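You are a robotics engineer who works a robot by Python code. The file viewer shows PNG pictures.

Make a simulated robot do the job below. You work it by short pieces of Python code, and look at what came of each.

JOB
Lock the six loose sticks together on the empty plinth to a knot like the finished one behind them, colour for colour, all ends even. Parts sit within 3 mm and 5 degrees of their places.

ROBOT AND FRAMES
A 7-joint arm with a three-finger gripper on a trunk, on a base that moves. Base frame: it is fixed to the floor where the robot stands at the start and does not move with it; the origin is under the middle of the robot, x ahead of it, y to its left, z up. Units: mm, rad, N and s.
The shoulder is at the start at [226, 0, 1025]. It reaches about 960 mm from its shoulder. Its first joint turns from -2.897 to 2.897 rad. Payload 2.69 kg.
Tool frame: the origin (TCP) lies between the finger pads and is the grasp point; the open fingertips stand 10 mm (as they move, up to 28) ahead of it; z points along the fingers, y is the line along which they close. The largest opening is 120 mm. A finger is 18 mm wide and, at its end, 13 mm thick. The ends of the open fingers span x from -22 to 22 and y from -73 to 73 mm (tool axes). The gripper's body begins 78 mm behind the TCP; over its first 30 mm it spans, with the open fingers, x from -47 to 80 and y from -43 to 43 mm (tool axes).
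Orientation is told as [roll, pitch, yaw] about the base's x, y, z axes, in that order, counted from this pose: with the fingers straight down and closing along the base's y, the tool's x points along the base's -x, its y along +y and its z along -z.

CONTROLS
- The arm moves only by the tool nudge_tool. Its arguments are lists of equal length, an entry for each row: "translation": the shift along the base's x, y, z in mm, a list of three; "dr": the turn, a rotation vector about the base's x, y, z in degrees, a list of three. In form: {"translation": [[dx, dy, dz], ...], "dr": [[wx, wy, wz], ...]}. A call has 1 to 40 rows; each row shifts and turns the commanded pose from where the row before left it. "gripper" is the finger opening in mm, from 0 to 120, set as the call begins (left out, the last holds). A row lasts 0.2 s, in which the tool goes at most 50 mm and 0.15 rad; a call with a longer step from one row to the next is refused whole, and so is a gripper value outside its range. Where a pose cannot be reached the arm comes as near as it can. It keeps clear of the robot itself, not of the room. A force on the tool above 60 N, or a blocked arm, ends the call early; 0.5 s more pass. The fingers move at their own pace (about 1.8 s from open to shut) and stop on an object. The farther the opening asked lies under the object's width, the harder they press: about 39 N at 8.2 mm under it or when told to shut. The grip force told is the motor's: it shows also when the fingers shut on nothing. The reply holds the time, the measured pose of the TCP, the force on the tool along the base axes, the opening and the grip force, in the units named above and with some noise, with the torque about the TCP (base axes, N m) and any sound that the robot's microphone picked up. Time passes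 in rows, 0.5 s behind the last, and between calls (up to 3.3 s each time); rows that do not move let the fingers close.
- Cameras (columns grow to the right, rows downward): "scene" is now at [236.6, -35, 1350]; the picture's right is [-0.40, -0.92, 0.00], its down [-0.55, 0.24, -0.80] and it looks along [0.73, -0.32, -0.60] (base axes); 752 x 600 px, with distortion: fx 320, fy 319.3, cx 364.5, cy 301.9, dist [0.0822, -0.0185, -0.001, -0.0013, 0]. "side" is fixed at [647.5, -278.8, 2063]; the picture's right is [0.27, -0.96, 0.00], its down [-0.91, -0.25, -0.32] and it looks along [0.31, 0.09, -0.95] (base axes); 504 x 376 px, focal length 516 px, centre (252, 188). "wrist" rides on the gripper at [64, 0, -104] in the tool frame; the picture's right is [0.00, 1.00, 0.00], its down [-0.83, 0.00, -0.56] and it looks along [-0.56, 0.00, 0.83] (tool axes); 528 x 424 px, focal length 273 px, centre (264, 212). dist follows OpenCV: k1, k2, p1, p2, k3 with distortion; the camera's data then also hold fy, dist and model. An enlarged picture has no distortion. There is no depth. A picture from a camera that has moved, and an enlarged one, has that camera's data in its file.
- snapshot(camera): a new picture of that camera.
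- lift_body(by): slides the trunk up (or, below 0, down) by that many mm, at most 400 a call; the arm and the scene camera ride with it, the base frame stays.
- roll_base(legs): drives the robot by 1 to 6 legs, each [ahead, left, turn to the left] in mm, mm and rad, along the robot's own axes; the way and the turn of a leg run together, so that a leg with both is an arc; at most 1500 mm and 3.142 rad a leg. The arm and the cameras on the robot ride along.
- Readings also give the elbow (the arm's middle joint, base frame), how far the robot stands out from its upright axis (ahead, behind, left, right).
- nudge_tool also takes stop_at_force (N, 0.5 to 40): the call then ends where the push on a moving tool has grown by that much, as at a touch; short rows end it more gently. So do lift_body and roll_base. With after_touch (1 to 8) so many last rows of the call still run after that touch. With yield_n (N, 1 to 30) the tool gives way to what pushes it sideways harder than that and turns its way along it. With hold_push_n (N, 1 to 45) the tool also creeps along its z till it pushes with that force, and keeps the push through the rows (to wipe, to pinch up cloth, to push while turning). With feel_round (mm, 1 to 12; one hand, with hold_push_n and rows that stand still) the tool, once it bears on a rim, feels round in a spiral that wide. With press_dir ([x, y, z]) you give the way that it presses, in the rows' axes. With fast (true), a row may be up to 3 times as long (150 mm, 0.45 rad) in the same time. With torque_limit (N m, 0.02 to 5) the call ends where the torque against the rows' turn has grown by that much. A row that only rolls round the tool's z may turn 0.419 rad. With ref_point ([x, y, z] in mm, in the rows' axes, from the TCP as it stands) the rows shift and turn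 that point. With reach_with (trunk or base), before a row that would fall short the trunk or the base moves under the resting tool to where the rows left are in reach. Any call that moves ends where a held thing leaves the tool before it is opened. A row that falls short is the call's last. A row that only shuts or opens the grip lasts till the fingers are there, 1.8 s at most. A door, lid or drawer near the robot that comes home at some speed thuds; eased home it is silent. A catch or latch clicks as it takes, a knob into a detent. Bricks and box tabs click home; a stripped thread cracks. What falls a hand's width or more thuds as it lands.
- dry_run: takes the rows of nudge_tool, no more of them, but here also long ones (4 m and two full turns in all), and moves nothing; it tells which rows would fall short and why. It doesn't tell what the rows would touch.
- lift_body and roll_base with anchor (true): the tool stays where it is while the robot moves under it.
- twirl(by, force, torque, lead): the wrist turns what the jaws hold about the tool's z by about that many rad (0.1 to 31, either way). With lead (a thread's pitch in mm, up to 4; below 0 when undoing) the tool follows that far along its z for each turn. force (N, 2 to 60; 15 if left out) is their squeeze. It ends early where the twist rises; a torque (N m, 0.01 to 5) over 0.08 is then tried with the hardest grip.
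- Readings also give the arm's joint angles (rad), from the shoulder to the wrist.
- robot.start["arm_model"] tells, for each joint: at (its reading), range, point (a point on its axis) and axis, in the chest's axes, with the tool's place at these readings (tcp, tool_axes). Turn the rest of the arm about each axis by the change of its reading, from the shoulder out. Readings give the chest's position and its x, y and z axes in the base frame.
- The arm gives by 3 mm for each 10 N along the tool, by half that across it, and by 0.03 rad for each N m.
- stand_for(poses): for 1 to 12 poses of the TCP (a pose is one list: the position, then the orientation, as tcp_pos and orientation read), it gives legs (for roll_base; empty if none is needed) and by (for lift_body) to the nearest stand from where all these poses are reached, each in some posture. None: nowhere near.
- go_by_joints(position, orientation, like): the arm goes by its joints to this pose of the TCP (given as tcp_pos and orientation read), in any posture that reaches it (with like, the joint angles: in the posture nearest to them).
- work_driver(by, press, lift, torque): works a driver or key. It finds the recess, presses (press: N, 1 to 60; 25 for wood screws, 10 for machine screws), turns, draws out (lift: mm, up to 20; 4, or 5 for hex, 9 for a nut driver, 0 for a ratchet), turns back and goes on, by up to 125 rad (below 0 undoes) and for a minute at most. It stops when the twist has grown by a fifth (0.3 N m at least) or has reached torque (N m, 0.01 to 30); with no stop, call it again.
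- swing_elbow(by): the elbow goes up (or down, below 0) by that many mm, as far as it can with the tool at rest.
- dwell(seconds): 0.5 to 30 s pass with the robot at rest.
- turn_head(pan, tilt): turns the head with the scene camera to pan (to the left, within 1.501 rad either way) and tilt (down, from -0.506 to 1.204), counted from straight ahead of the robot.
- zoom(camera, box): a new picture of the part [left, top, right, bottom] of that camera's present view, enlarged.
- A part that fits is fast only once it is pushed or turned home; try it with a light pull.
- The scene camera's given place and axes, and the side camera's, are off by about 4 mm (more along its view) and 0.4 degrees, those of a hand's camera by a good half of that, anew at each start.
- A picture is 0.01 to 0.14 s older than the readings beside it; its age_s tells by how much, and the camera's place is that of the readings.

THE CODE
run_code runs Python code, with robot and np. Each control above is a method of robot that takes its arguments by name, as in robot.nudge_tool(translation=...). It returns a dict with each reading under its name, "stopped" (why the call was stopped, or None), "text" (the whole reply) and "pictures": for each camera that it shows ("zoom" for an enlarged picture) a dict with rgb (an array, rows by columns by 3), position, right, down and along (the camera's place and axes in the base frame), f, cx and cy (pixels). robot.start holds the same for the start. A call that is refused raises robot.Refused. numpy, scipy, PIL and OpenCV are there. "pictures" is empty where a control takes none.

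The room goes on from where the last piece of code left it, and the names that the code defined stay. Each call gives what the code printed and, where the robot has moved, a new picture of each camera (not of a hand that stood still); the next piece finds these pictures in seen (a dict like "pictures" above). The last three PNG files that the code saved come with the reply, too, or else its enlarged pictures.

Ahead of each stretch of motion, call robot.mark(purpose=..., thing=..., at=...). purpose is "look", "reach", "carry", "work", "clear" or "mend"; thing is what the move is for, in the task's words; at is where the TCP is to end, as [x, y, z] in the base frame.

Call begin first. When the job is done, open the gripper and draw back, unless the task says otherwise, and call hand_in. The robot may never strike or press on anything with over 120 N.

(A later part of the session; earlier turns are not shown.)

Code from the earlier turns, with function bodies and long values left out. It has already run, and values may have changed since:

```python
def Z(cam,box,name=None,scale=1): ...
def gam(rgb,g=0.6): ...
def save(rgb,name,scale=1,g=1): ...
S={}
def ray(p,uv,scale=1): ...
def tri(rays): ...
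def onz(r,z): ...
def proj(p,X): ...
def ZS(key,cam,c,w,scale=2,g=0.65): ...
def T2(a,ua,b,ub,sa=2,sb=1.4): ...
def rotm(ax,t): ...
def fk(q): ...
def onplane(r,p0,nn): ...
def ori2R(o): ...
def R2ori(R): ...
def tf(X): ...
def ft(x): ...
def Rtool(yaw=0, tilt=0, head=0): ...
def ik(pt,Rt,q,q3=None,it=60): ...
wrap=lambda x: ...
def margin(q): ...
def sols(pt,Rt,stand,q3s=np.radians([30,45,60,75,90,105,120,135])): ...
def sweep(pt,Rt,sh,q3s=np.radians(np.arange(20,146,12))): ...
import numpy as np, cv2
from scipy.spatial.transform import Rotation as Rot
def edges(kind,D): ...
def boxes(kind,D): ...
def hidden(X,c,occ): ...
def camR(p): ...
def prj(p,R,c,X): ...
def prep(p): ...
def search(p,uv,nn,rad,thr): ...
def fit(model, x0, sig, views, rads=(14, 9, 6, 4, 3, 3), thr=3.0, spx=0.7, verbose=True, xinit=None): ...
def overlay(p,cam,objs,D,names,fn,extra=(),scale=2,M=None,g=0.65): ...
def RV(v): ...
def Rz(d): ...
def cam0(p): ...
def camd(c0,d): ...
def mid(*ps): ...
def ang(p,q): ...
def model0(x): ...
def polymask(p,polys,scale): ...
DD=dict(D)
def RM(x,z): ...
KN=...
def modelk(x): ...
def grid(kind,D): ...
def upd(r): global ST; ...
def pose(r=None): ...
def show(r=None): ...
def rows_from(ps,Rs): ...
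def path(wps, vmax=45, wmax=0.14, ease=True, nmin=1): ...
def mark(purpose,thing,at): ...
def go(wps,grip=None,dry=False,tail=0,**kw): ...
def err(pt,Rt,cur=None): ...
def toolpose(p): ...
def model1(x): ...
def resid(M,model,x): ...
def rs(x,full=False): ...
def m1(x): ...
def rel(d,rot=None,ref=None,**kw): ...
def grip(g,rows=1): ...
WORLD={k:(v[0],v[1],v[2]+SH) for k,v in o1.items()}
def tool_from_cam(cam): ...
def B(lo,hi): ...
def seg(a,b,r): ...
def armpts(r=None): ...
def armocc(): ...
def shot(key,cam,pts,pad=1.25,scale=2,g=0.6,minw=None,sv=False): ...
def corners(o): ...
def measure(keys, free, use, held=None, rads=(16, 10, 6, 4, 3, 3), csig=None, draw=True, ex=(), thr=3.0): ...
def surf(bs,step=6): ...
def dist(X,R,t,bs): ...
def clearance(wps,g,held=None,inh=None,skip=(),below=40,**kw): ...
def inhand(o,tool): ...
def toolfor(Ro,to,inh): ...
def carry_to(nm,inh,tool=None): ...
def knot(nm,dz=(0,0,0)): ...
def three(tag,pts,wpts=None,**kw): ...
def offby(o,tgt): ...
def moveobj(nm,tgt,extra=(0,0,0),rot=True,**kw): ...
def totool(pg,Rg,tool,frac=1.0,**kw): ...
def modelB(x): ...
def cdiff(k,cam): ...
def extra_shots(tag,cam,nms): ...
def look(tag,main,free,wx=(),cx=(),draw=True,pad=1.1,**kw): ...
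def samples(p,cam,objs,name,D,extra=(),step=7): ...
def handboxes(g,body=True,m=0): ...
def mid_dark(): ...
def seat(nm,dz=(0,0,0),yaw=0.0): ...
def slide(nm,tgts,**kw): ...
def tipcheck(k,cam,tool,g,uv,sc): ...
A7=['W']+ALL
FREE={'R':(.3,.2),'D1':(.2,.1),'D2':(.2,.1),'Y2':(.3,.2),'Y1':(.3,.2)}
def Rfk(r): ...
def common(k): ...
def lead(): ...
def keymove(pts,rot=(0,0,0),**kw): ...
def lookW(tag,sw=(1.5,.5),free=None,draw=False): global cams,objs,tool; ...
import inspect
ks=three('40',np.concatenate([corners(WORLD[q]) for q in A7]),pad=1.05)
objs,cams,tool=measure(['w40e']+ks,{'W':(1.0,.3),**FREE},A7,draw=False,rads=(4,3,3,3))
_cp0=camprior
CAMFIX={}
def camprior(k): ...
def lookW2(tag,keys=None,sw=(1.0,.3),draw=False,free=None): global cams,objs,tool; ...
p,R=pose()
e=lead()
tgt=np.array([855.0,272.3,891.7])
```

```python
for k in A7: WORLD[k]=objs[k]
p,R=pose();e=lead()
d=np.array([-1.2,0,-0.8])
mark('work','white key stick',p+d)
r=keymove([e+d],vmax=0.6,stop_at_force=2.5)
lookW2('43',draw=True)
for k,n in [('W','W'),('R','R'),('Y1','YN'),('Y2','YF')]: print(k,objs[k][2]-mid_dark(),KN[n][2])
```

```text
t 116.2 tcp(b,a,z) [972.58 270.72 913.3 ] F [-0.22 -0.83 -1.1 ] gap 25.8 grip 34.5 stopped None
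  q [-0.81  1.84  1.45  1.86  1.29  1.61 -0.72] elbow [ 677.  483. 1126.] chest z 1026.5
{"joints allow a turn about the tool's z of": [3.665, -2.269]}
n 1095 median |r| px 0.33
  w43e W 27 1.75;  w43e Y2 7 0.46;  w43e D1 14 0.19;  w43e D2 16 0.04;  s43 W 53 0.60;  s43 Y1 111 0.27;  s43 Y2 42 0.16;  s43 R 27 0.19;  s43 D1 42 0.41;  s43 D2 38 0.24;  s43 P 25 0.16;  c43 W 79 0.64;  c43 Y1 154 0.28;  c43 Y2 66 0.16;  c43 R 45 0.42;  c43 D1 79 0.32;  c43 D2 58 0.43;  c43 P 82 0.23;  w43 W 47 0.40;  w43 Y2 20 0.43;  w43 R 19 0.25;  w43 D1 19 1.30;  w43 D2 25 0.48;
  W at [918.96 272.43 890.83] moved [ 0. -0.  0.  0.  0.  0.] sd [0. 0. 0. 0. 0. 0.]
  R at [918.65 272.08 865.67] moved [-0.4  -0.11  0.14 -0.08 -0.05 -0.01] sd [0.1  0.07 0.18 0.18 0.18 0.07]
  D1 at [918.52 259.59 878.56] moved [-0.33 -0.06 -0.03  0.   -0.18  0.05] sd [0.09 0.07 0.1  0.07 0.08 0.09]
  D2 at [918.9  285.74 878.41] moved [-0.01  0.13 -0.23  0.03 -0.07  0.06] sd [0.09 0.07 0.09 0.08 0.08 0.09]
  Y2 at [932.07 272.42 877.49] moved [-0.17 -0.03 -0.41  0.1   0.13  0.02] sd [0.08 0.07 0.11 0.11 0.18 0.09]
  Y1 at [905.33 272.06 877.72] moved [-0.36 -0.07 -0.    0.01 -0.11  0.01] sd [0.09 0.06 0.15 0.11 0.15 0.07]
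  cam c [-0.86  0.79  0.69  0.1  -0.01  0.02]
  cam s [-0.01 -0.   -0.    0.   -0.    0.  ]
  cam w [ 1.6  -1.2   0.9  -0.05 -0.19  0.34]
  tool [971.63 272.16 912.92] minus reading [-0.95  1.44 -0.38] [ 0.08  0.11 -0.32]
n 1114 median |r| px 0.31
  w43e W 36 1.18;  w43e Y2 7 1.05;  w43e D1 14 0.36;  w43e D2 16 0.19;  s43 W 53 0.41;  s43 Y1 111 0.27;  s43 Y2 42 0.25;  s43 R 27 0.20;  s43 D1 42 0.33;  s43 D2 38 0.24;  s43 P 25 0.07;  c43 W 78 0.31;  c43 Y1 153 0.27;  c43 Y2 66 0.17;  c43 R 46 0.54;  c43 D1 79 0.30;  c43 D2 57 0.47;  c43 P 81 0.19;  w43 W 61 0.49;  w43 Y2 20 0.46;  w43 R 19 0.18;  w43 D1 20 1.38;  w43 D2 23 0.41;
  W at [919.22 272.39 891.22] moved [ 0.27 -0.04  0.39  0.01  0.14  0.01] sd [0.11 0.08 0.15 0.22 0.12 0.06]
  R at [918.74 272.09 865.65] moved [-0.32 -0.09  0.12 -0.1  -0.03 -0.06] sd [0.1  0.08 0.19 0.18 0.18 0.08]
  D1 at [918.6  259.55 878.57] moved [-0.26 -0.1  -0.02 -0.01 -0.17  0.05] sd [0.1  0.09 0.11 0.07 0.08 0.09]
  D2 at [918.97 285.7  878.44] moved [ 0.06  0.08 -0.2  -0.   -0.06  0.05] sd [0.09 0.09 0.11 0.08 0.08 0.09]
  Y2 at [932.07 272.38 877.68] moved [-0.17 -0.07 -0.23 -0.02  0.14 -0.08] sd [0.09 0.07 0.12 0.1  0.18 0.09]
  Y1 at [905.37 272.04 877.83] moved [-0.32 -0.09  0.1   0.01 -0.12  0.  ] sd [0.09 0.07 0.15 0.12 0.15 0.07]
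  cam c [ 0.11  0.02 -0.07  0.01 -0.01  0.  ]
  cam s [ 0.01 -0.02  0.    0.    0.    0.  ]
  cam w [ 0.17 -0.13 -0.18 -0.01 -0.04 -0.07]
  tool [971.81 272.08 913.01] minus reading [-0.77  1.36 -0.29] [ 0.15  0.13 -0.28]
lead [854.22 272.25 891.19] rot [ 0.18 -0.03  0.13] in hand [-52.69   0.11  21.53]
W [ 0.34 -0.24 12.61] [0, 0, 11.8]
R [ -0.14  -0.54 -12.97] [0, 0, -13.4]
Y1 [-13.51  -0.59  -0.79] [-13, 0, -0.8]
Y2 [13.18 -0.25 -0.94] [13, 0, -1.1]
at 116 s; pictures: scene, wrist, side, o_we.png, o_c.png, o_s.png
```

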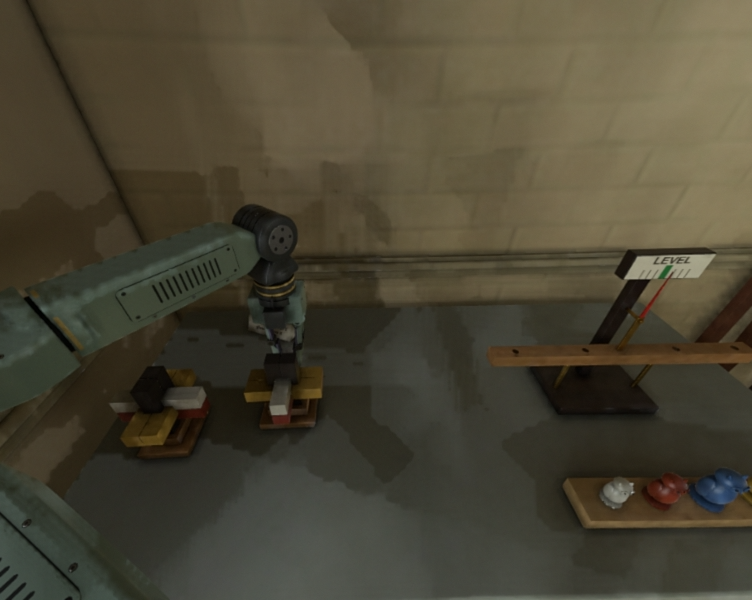

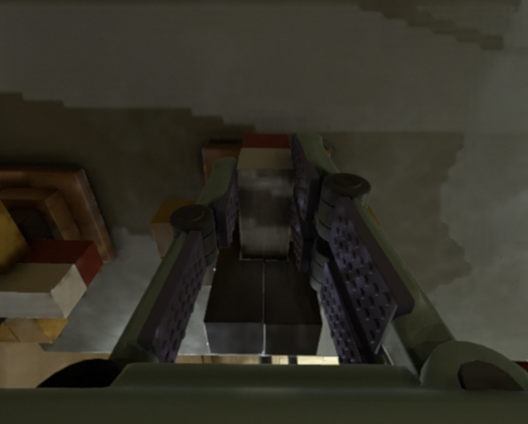

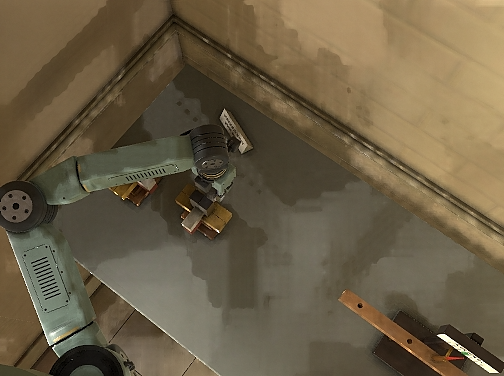

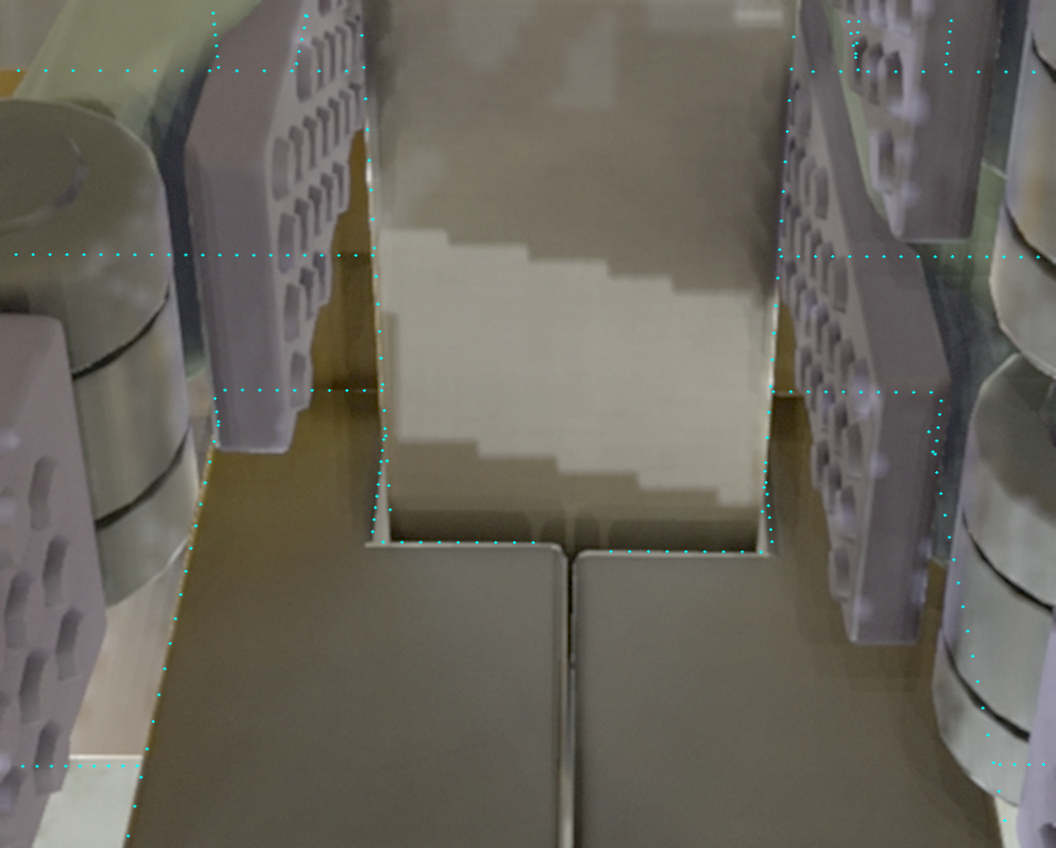

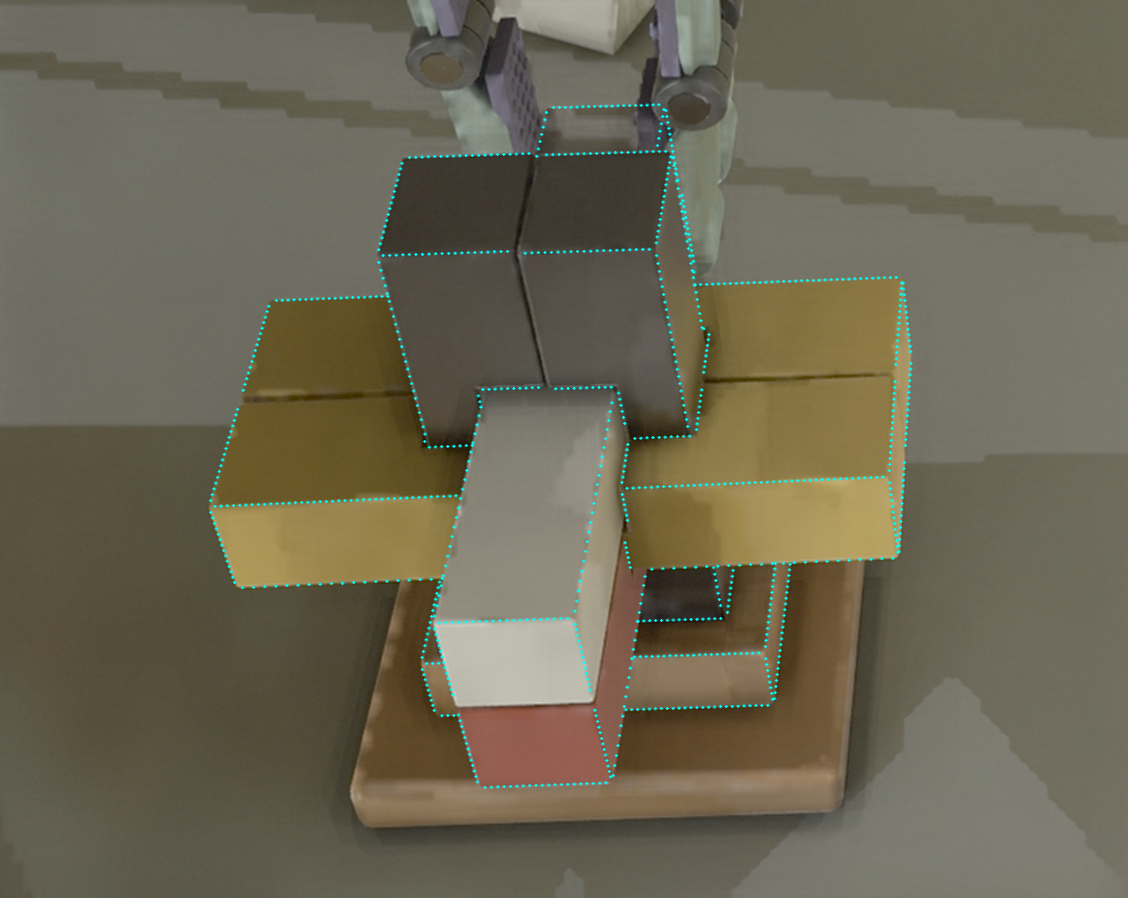

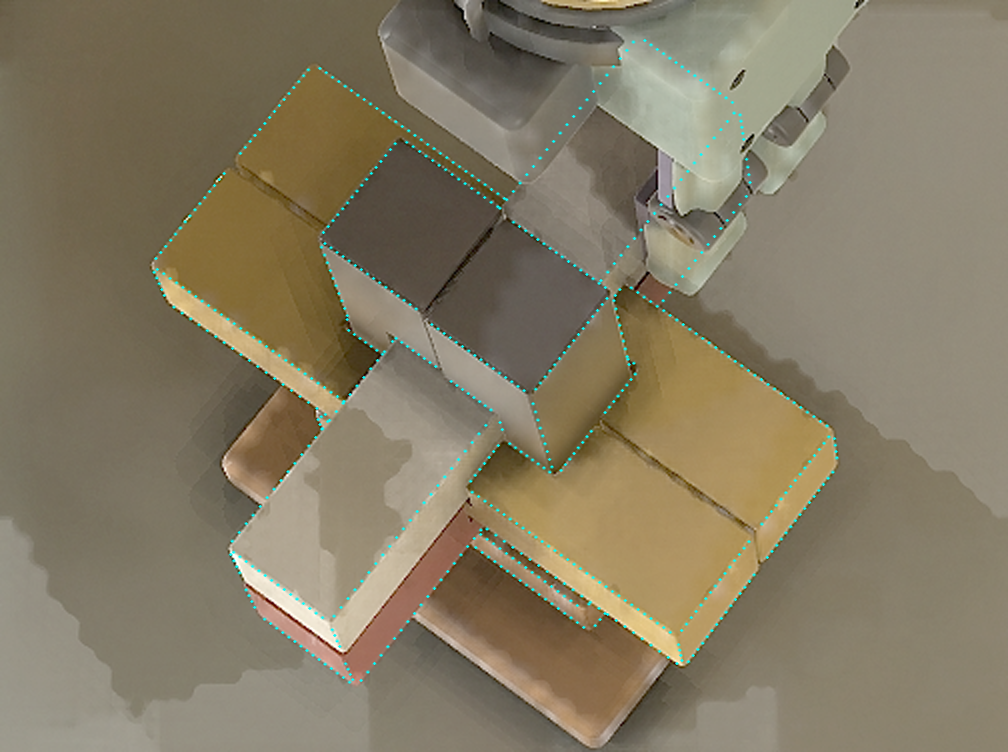

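```python
for k in A7: WORLD[k]=objs[k]
p,R=pose()
wps=[(p,R),(p+[10,0,22],R),(p+[32,0,70],R),(p+[50,0,135],R)]
clearance(wps,46,None,None);clearance(wps,70,None,None)
t=go(wps,dry=True,vmax=22)
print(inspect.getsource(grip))
```

```text
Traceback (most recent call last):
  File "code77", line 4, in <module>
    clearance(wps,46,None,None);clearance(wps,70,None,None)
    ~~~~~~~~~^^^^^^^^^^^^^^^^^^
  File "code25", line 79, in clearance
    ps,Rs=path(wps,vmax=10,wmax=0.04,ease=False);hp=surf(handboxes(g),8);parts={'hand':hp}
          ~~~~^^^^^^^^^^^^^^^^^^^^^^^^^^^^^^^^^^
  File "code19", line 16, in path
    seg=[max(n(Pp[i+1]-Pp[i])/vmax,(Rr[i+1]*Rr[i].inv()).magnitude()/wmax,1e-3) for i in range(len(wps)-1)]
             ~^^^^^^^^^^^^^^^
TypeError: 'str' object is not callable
at 116 s; pictures: none, as the robot has not moved
```

```python
n=np.linalg.norm
p,R=pose()
wps=[(p,R),(p+[10,0,22],R),(p+[32,0,70],R),(p+[50,0,135],R)]
clearance(wps,46,None,None);clearance(wps,70,None,None)
_=go(wps,dry=True,vmax=22)
ps,Rs=path(wps,vmax=22);print(np.round(np.array(ps)-p,1))
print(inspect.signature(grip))
```

```text
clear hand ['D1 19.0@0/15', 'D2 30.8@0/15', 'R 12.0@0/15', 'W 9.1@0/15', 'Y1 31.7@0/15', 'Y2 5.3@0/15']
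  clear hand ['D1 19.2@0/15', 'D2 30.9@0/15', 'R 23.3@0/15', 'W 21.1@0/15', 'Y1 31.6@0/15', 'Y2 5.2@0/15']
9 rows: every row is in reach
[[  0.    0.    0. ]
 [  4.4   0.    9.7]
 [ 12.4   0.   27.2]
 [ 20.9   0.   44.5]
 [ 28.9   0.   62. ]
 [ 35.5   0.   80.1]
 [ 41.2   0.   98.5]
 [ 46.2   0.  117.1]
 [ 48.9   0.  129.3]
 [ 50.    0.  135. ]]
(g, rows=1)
at 116 s; pictures: scene, wrist, side
```

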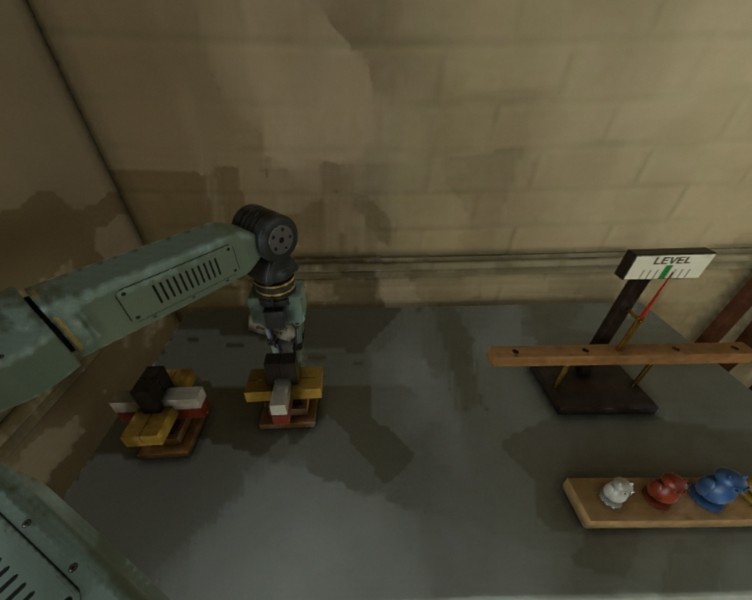

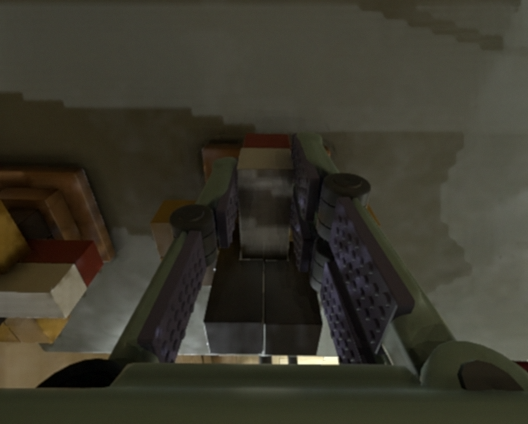

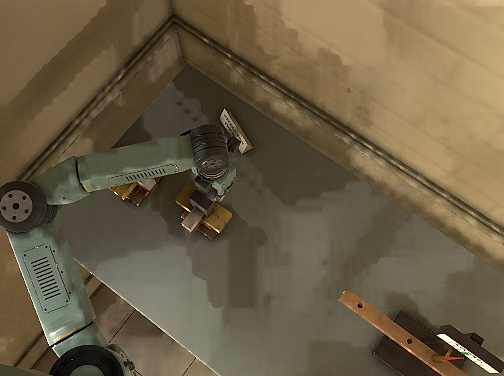

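```python
p,R=pose()
wps=[(p,R),(p+[10,0,22],R),(p+[32,0,70],R),(p+[50,0,135],R)]
mark('clear','white key stick',wps[-1][0])
grip(44)
p,R=pose()
wps=[(p,R),(p+[10,0,22],R),(p+[32,0,70],R),(p+[50,0,135],R)]
r=go(wps,grip=80,vmax=22)
```

```text
t 117.0 tcp(b,a,z) [972.54 270.82 913.3 ] F [ 0.62 -1.05 -0.3 ] gap 43.9 grip 0.1 stopped None
  q [-0.81  1.84  1.45  1.86  1.29  1.61 -0.72] elbow [ 677.  483. 1126.] chest z 1026.5
t 119.2 tcp(b,a,z) [1023.25  271.   1048.7 ] F [0.14 0.48 0.2 ] gap 79.4 grip 0.1 stopped None
  q [-0.64  2.    1.35  1.48  1.16  1.81 -0.58] elbow [ 713.  430. 1182.] chest z 1026.5
{"joints allow a turn about the tool's z of": [3.491, -2.443]}
at 119 s; pictures: scene, wrist, side
```

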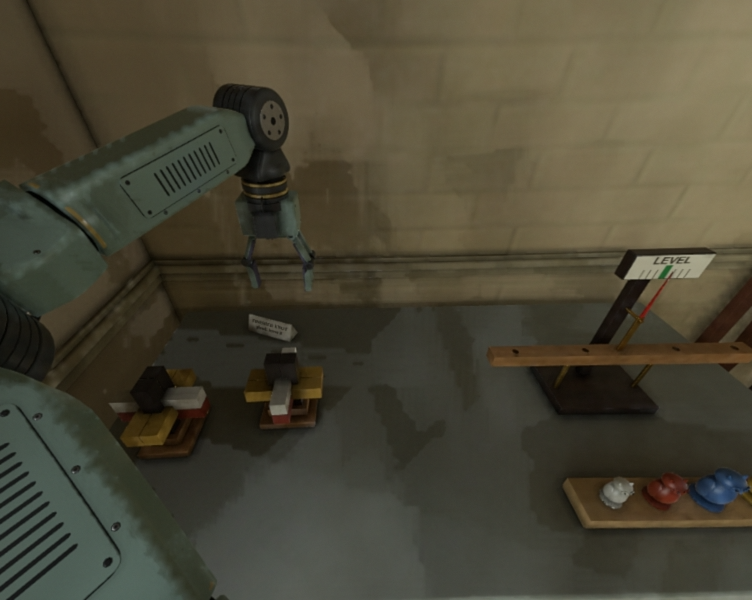

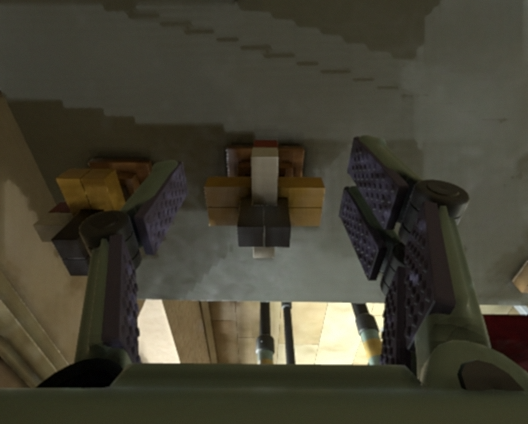

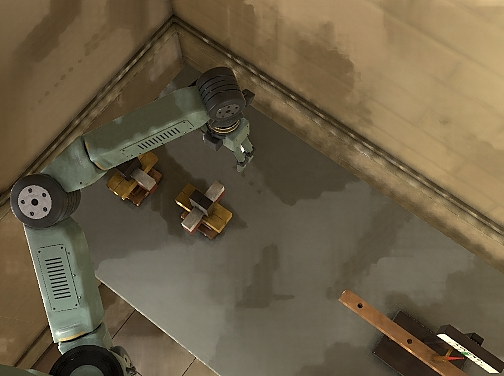

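```python
WORLD['W']=('key',WORLD['W'][1],WORLD['W'][2]-[0,0,0.5])
free={k:(1.0,.6) for k in ['W','R','Y1','Y2','D1','D2']}
objs,cams,tool=look('44',A7,free,pad=1.1,rads=(12,8,5,4,3,3))
for k in A7: WORLD[k]=objs[k]
md=mid_dark();print('mid darks',md,'plinth',WORLD['P'][2])
for kk,nm in [('W','W'),('R','R'),('Y1','YN'),('Y2','YF'),('D1','DR'),('D2','DL')]:
    dd,rr=offby(objs[kk],seat(nm));print(kk,'off mm',dd.round(2),'off deg',rr.round(2))
```

```text
n 1407 median |r| px 0.31
  s44 W 91 0.19;  s44 Y1 112 0.16;  s44 Y2 66 0.55;  s44 R 39 0.21;  s44 D1 42 0.21;  s44 D2 37 0.22;  s44 P 25 0.16;  c44 W 91 0.34;  c44 Y1 153 0.26;  c44 Y2 67 0.28;  c44 R 53 0.54;  c44 D1 77 0.17;  c44 D2 55 0.43;  c44 P 82 0.25;  w44 W 79 1.01;  w44 Y1 42 0.18;  w44 Y2 131 0.41;  w44 R 16 0.28;  w44 D1 52 0.33;  w44 D2 52 0.82;  w44 P 45 0.56;
  W at [919.8  272.73 890.71] moved [ 0.58  0.33 -0.01  0.04  0.01  0.1 ] sd [0.09 0.09 0.17 0.29 0.1  0.06]
  R at [919.02 272.34 865.13] moved [ 0.28  0.25 -0.52 -0.53  0.4   0.12] sd [0.11 0.08 0.25 0.36 0.3  0.07]
  Y1 at [905.66 272.1  877.65] moved [ 0.29  0.05 -0.18  0.01  0.14  0.06] sd [0.08 0.07 0.16 0.1  0.22 0.07]
  Y2 at [932.17 272.51 877.71] moved [ 0.1   0.13  0.03  0.07 -0.21  0.1 ] sd [0.09 0.07 0.16 0.11 0.32 0.08]
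  D1 at [919.17 259.55 878.52] moved [ 0.57  0.01 -0.05 -0.05 -0.19  0.14] sd [0.18 0.12 0.19 0.11 0.18 0.2 ]
  D2 at [919.31 285.92 878.5 ] moved [ 0.34  0.22  0.05  0.31 -0.4   0.21] sd [0.19 0.16 0.19 0.17 0.19 0.28]
  cam c [-0.59  0.81  0.68  0.1  -0.03  0.01]
  cam s [ 0.   -0.01  0.01  0.    0.    0.  ]
  cam w [-1.05 -1.7  -1.33 -0.28 -0.08 -0.08]
  tool [1023.06  271.7  1049.31] minus reading [-0.18  0.7   0.61] [0.2  0.28 0.24]
mid darks [919.24 272.74 878.51] plinth [918.85 272.4  831.62]
W off mm [-0.56  0.01 -0.4 ] off deg [-0.22  0.02 -0.23]
R off mm [ 0.22  0.4  -0.02] off deg [ 0.61 -0.51 -0.11]
Y1 off mm [0.58 0.64 0.05] off deg [-0.1  -0.52 -0.9 ]
Y2 off mm [ 0.07  0.23 -0.3 ] off deg [ 0.01 -0.16 -0.55]
D1 off mm [ 0.07  0.18 -0.01] off deg [-0.11  0.45 -0.44]
D2 off mm [-0.07 -0.18  0.01] off deg [-0.34  0.5  -0.53]
at 119 s; pictures: o_s44.png, o_c44.png, o_w44.png
```

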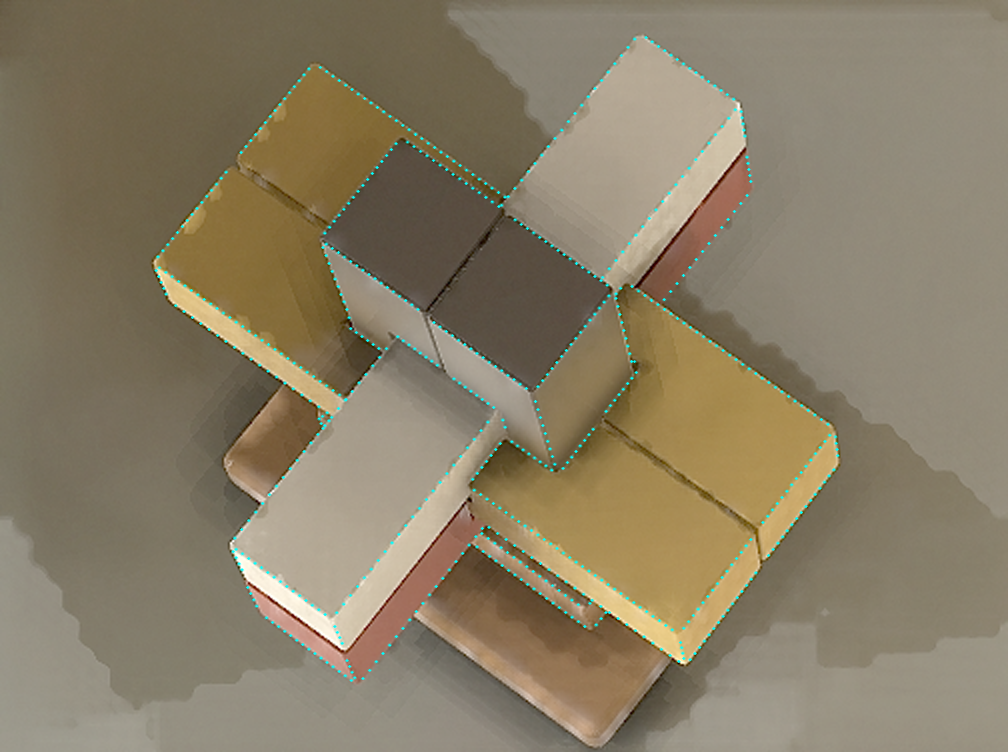

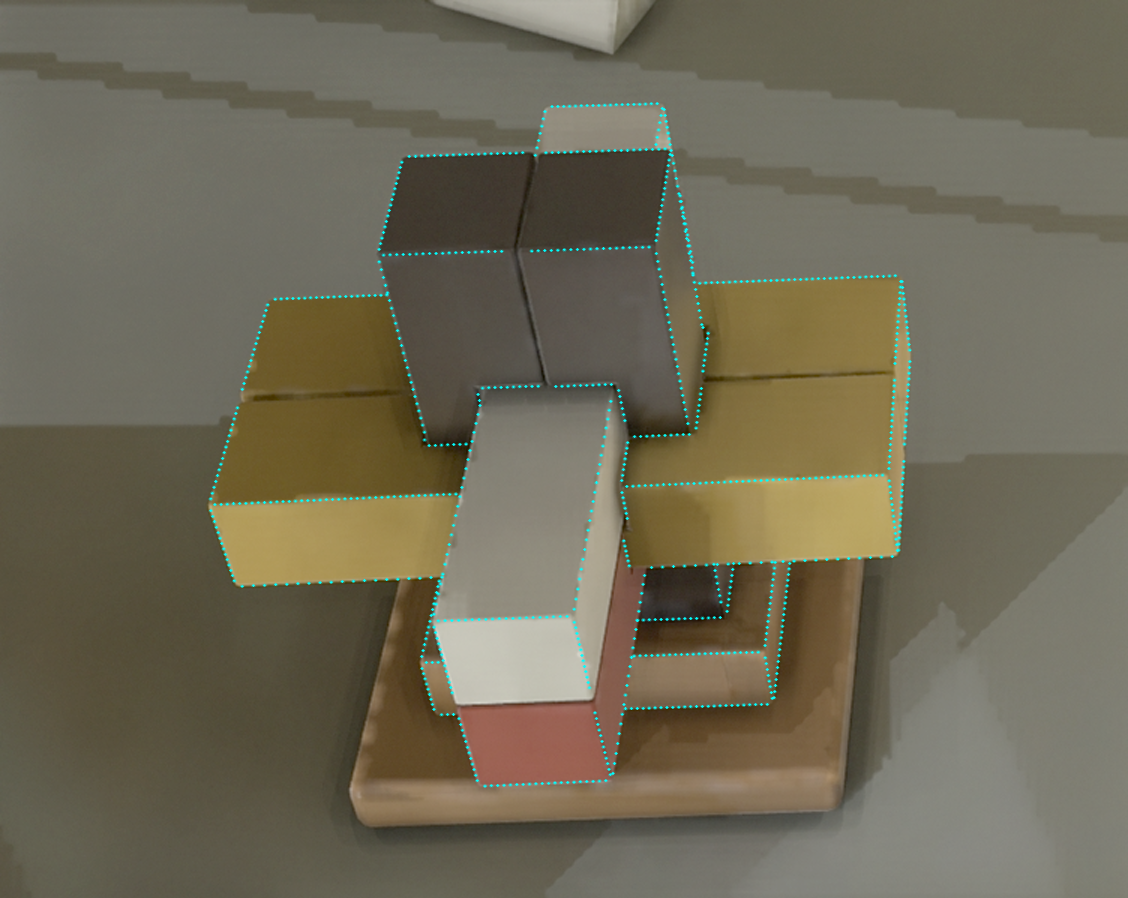

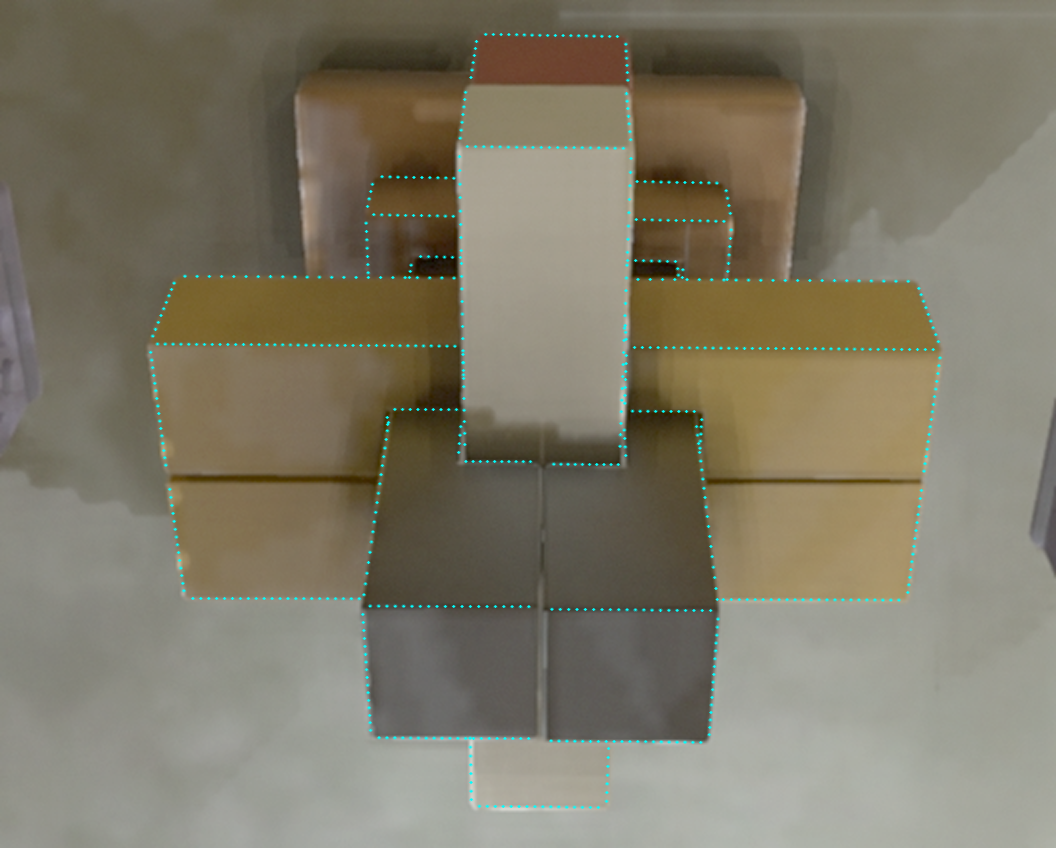

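```python
now=robot.snapshot(camera='side')['pictures']['side']['rgb']
st0=robot.start['pictures']['side']['rgb']
save(np.concatenate([st0,now],1),'cmp_side',1.6,0.7)
pts=np.concatenate([corners(WORLD[q]) for q in ['W','Y1','Y2','D1','P','FW','FYN','FYF','FDL','FP']])
q=shot('cfin','scene',pts,pad=1.15,sv=True)
q=shot('sfin','side',pts,pad=1.15,sv=True)
```

```text
at 119 s; pictures: cmp_side.png, cfin.png, sfin.png
```

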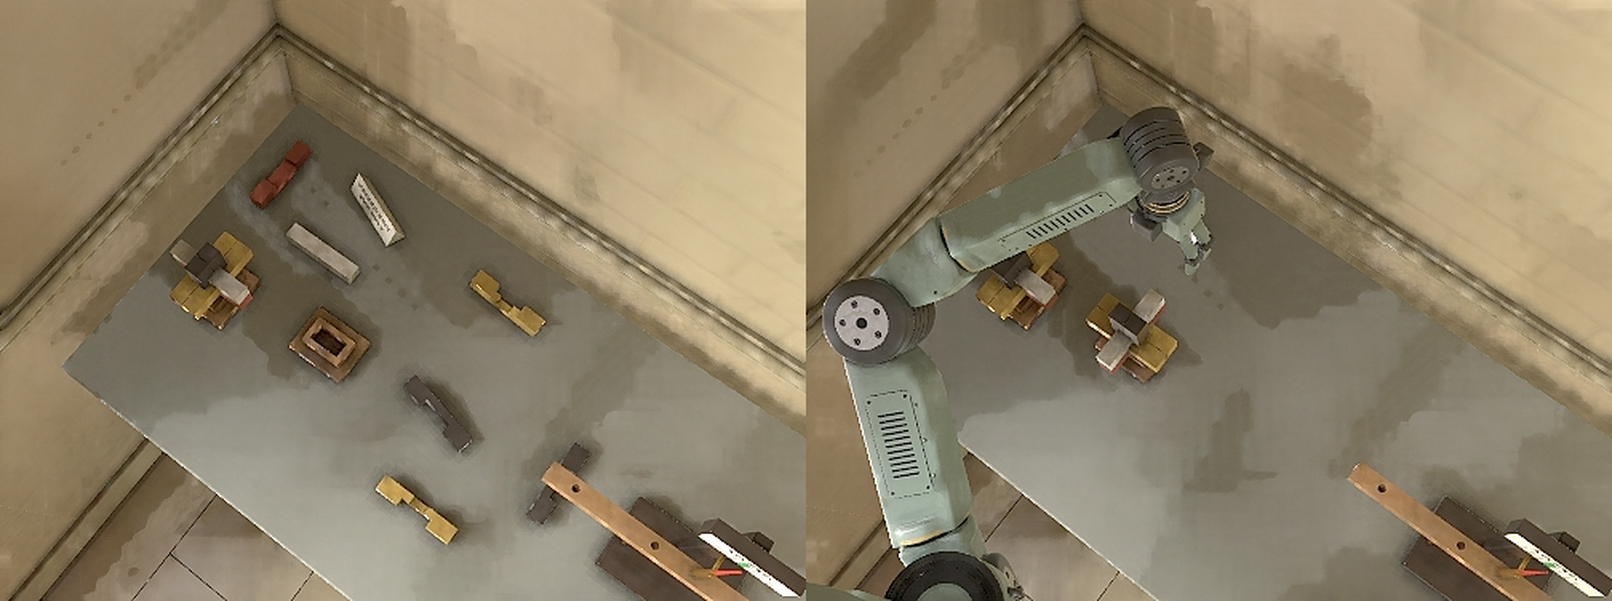

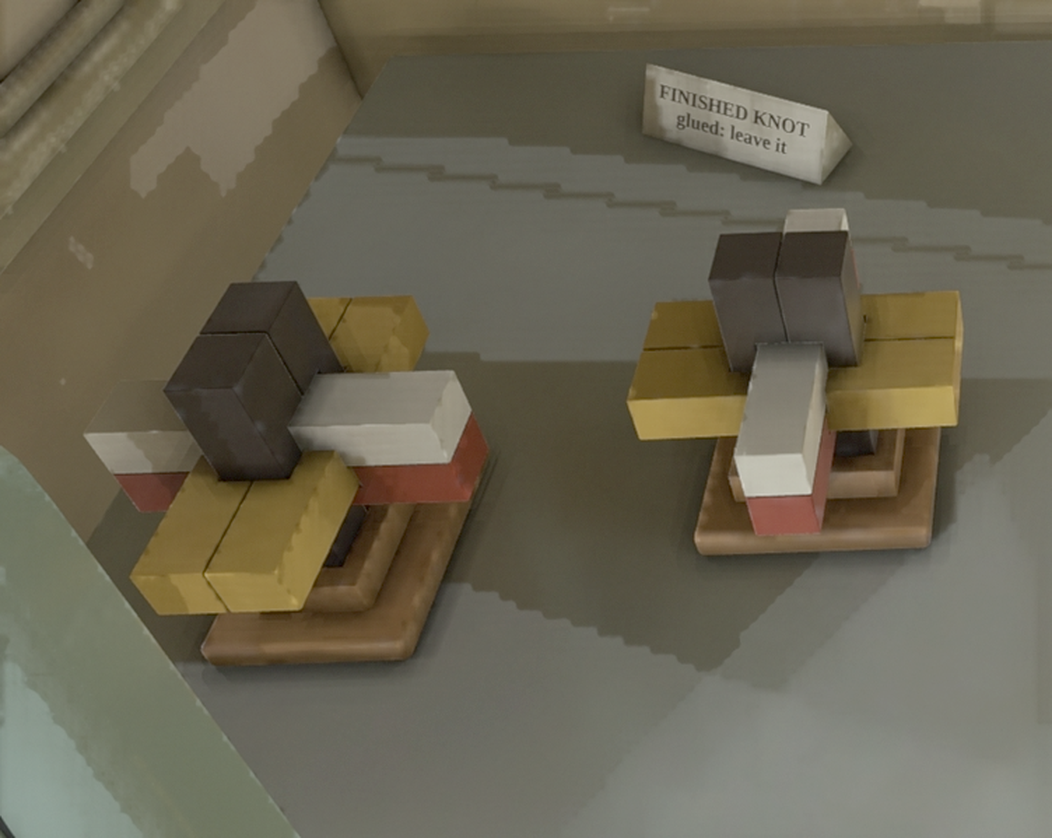

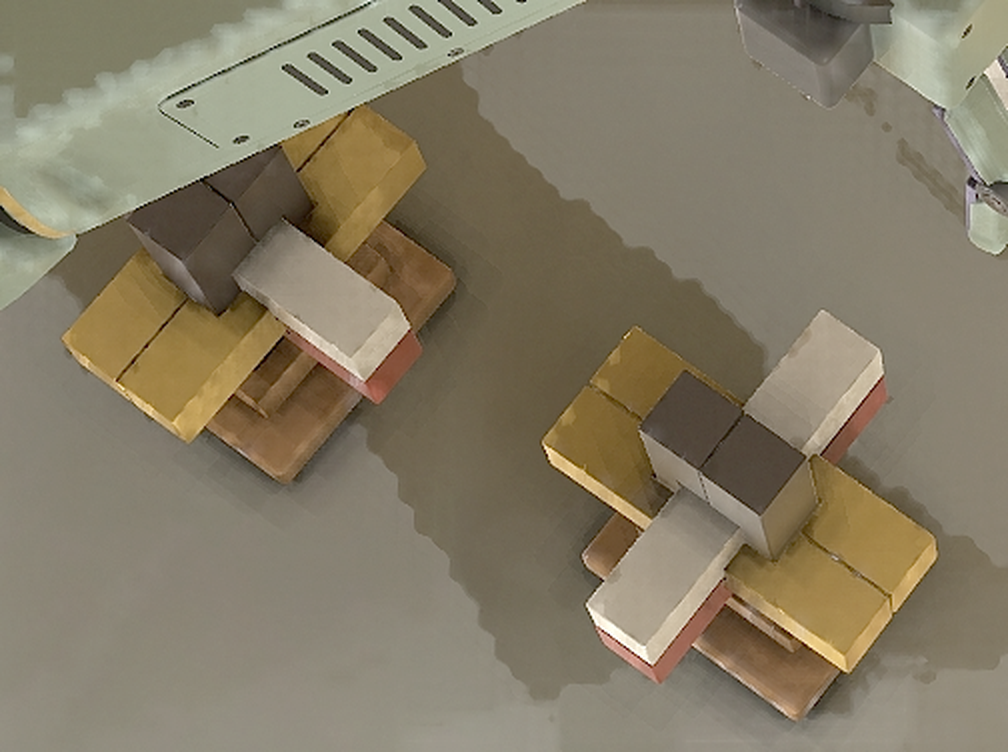

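Request:
hand_in()

```text
Handed in.
```

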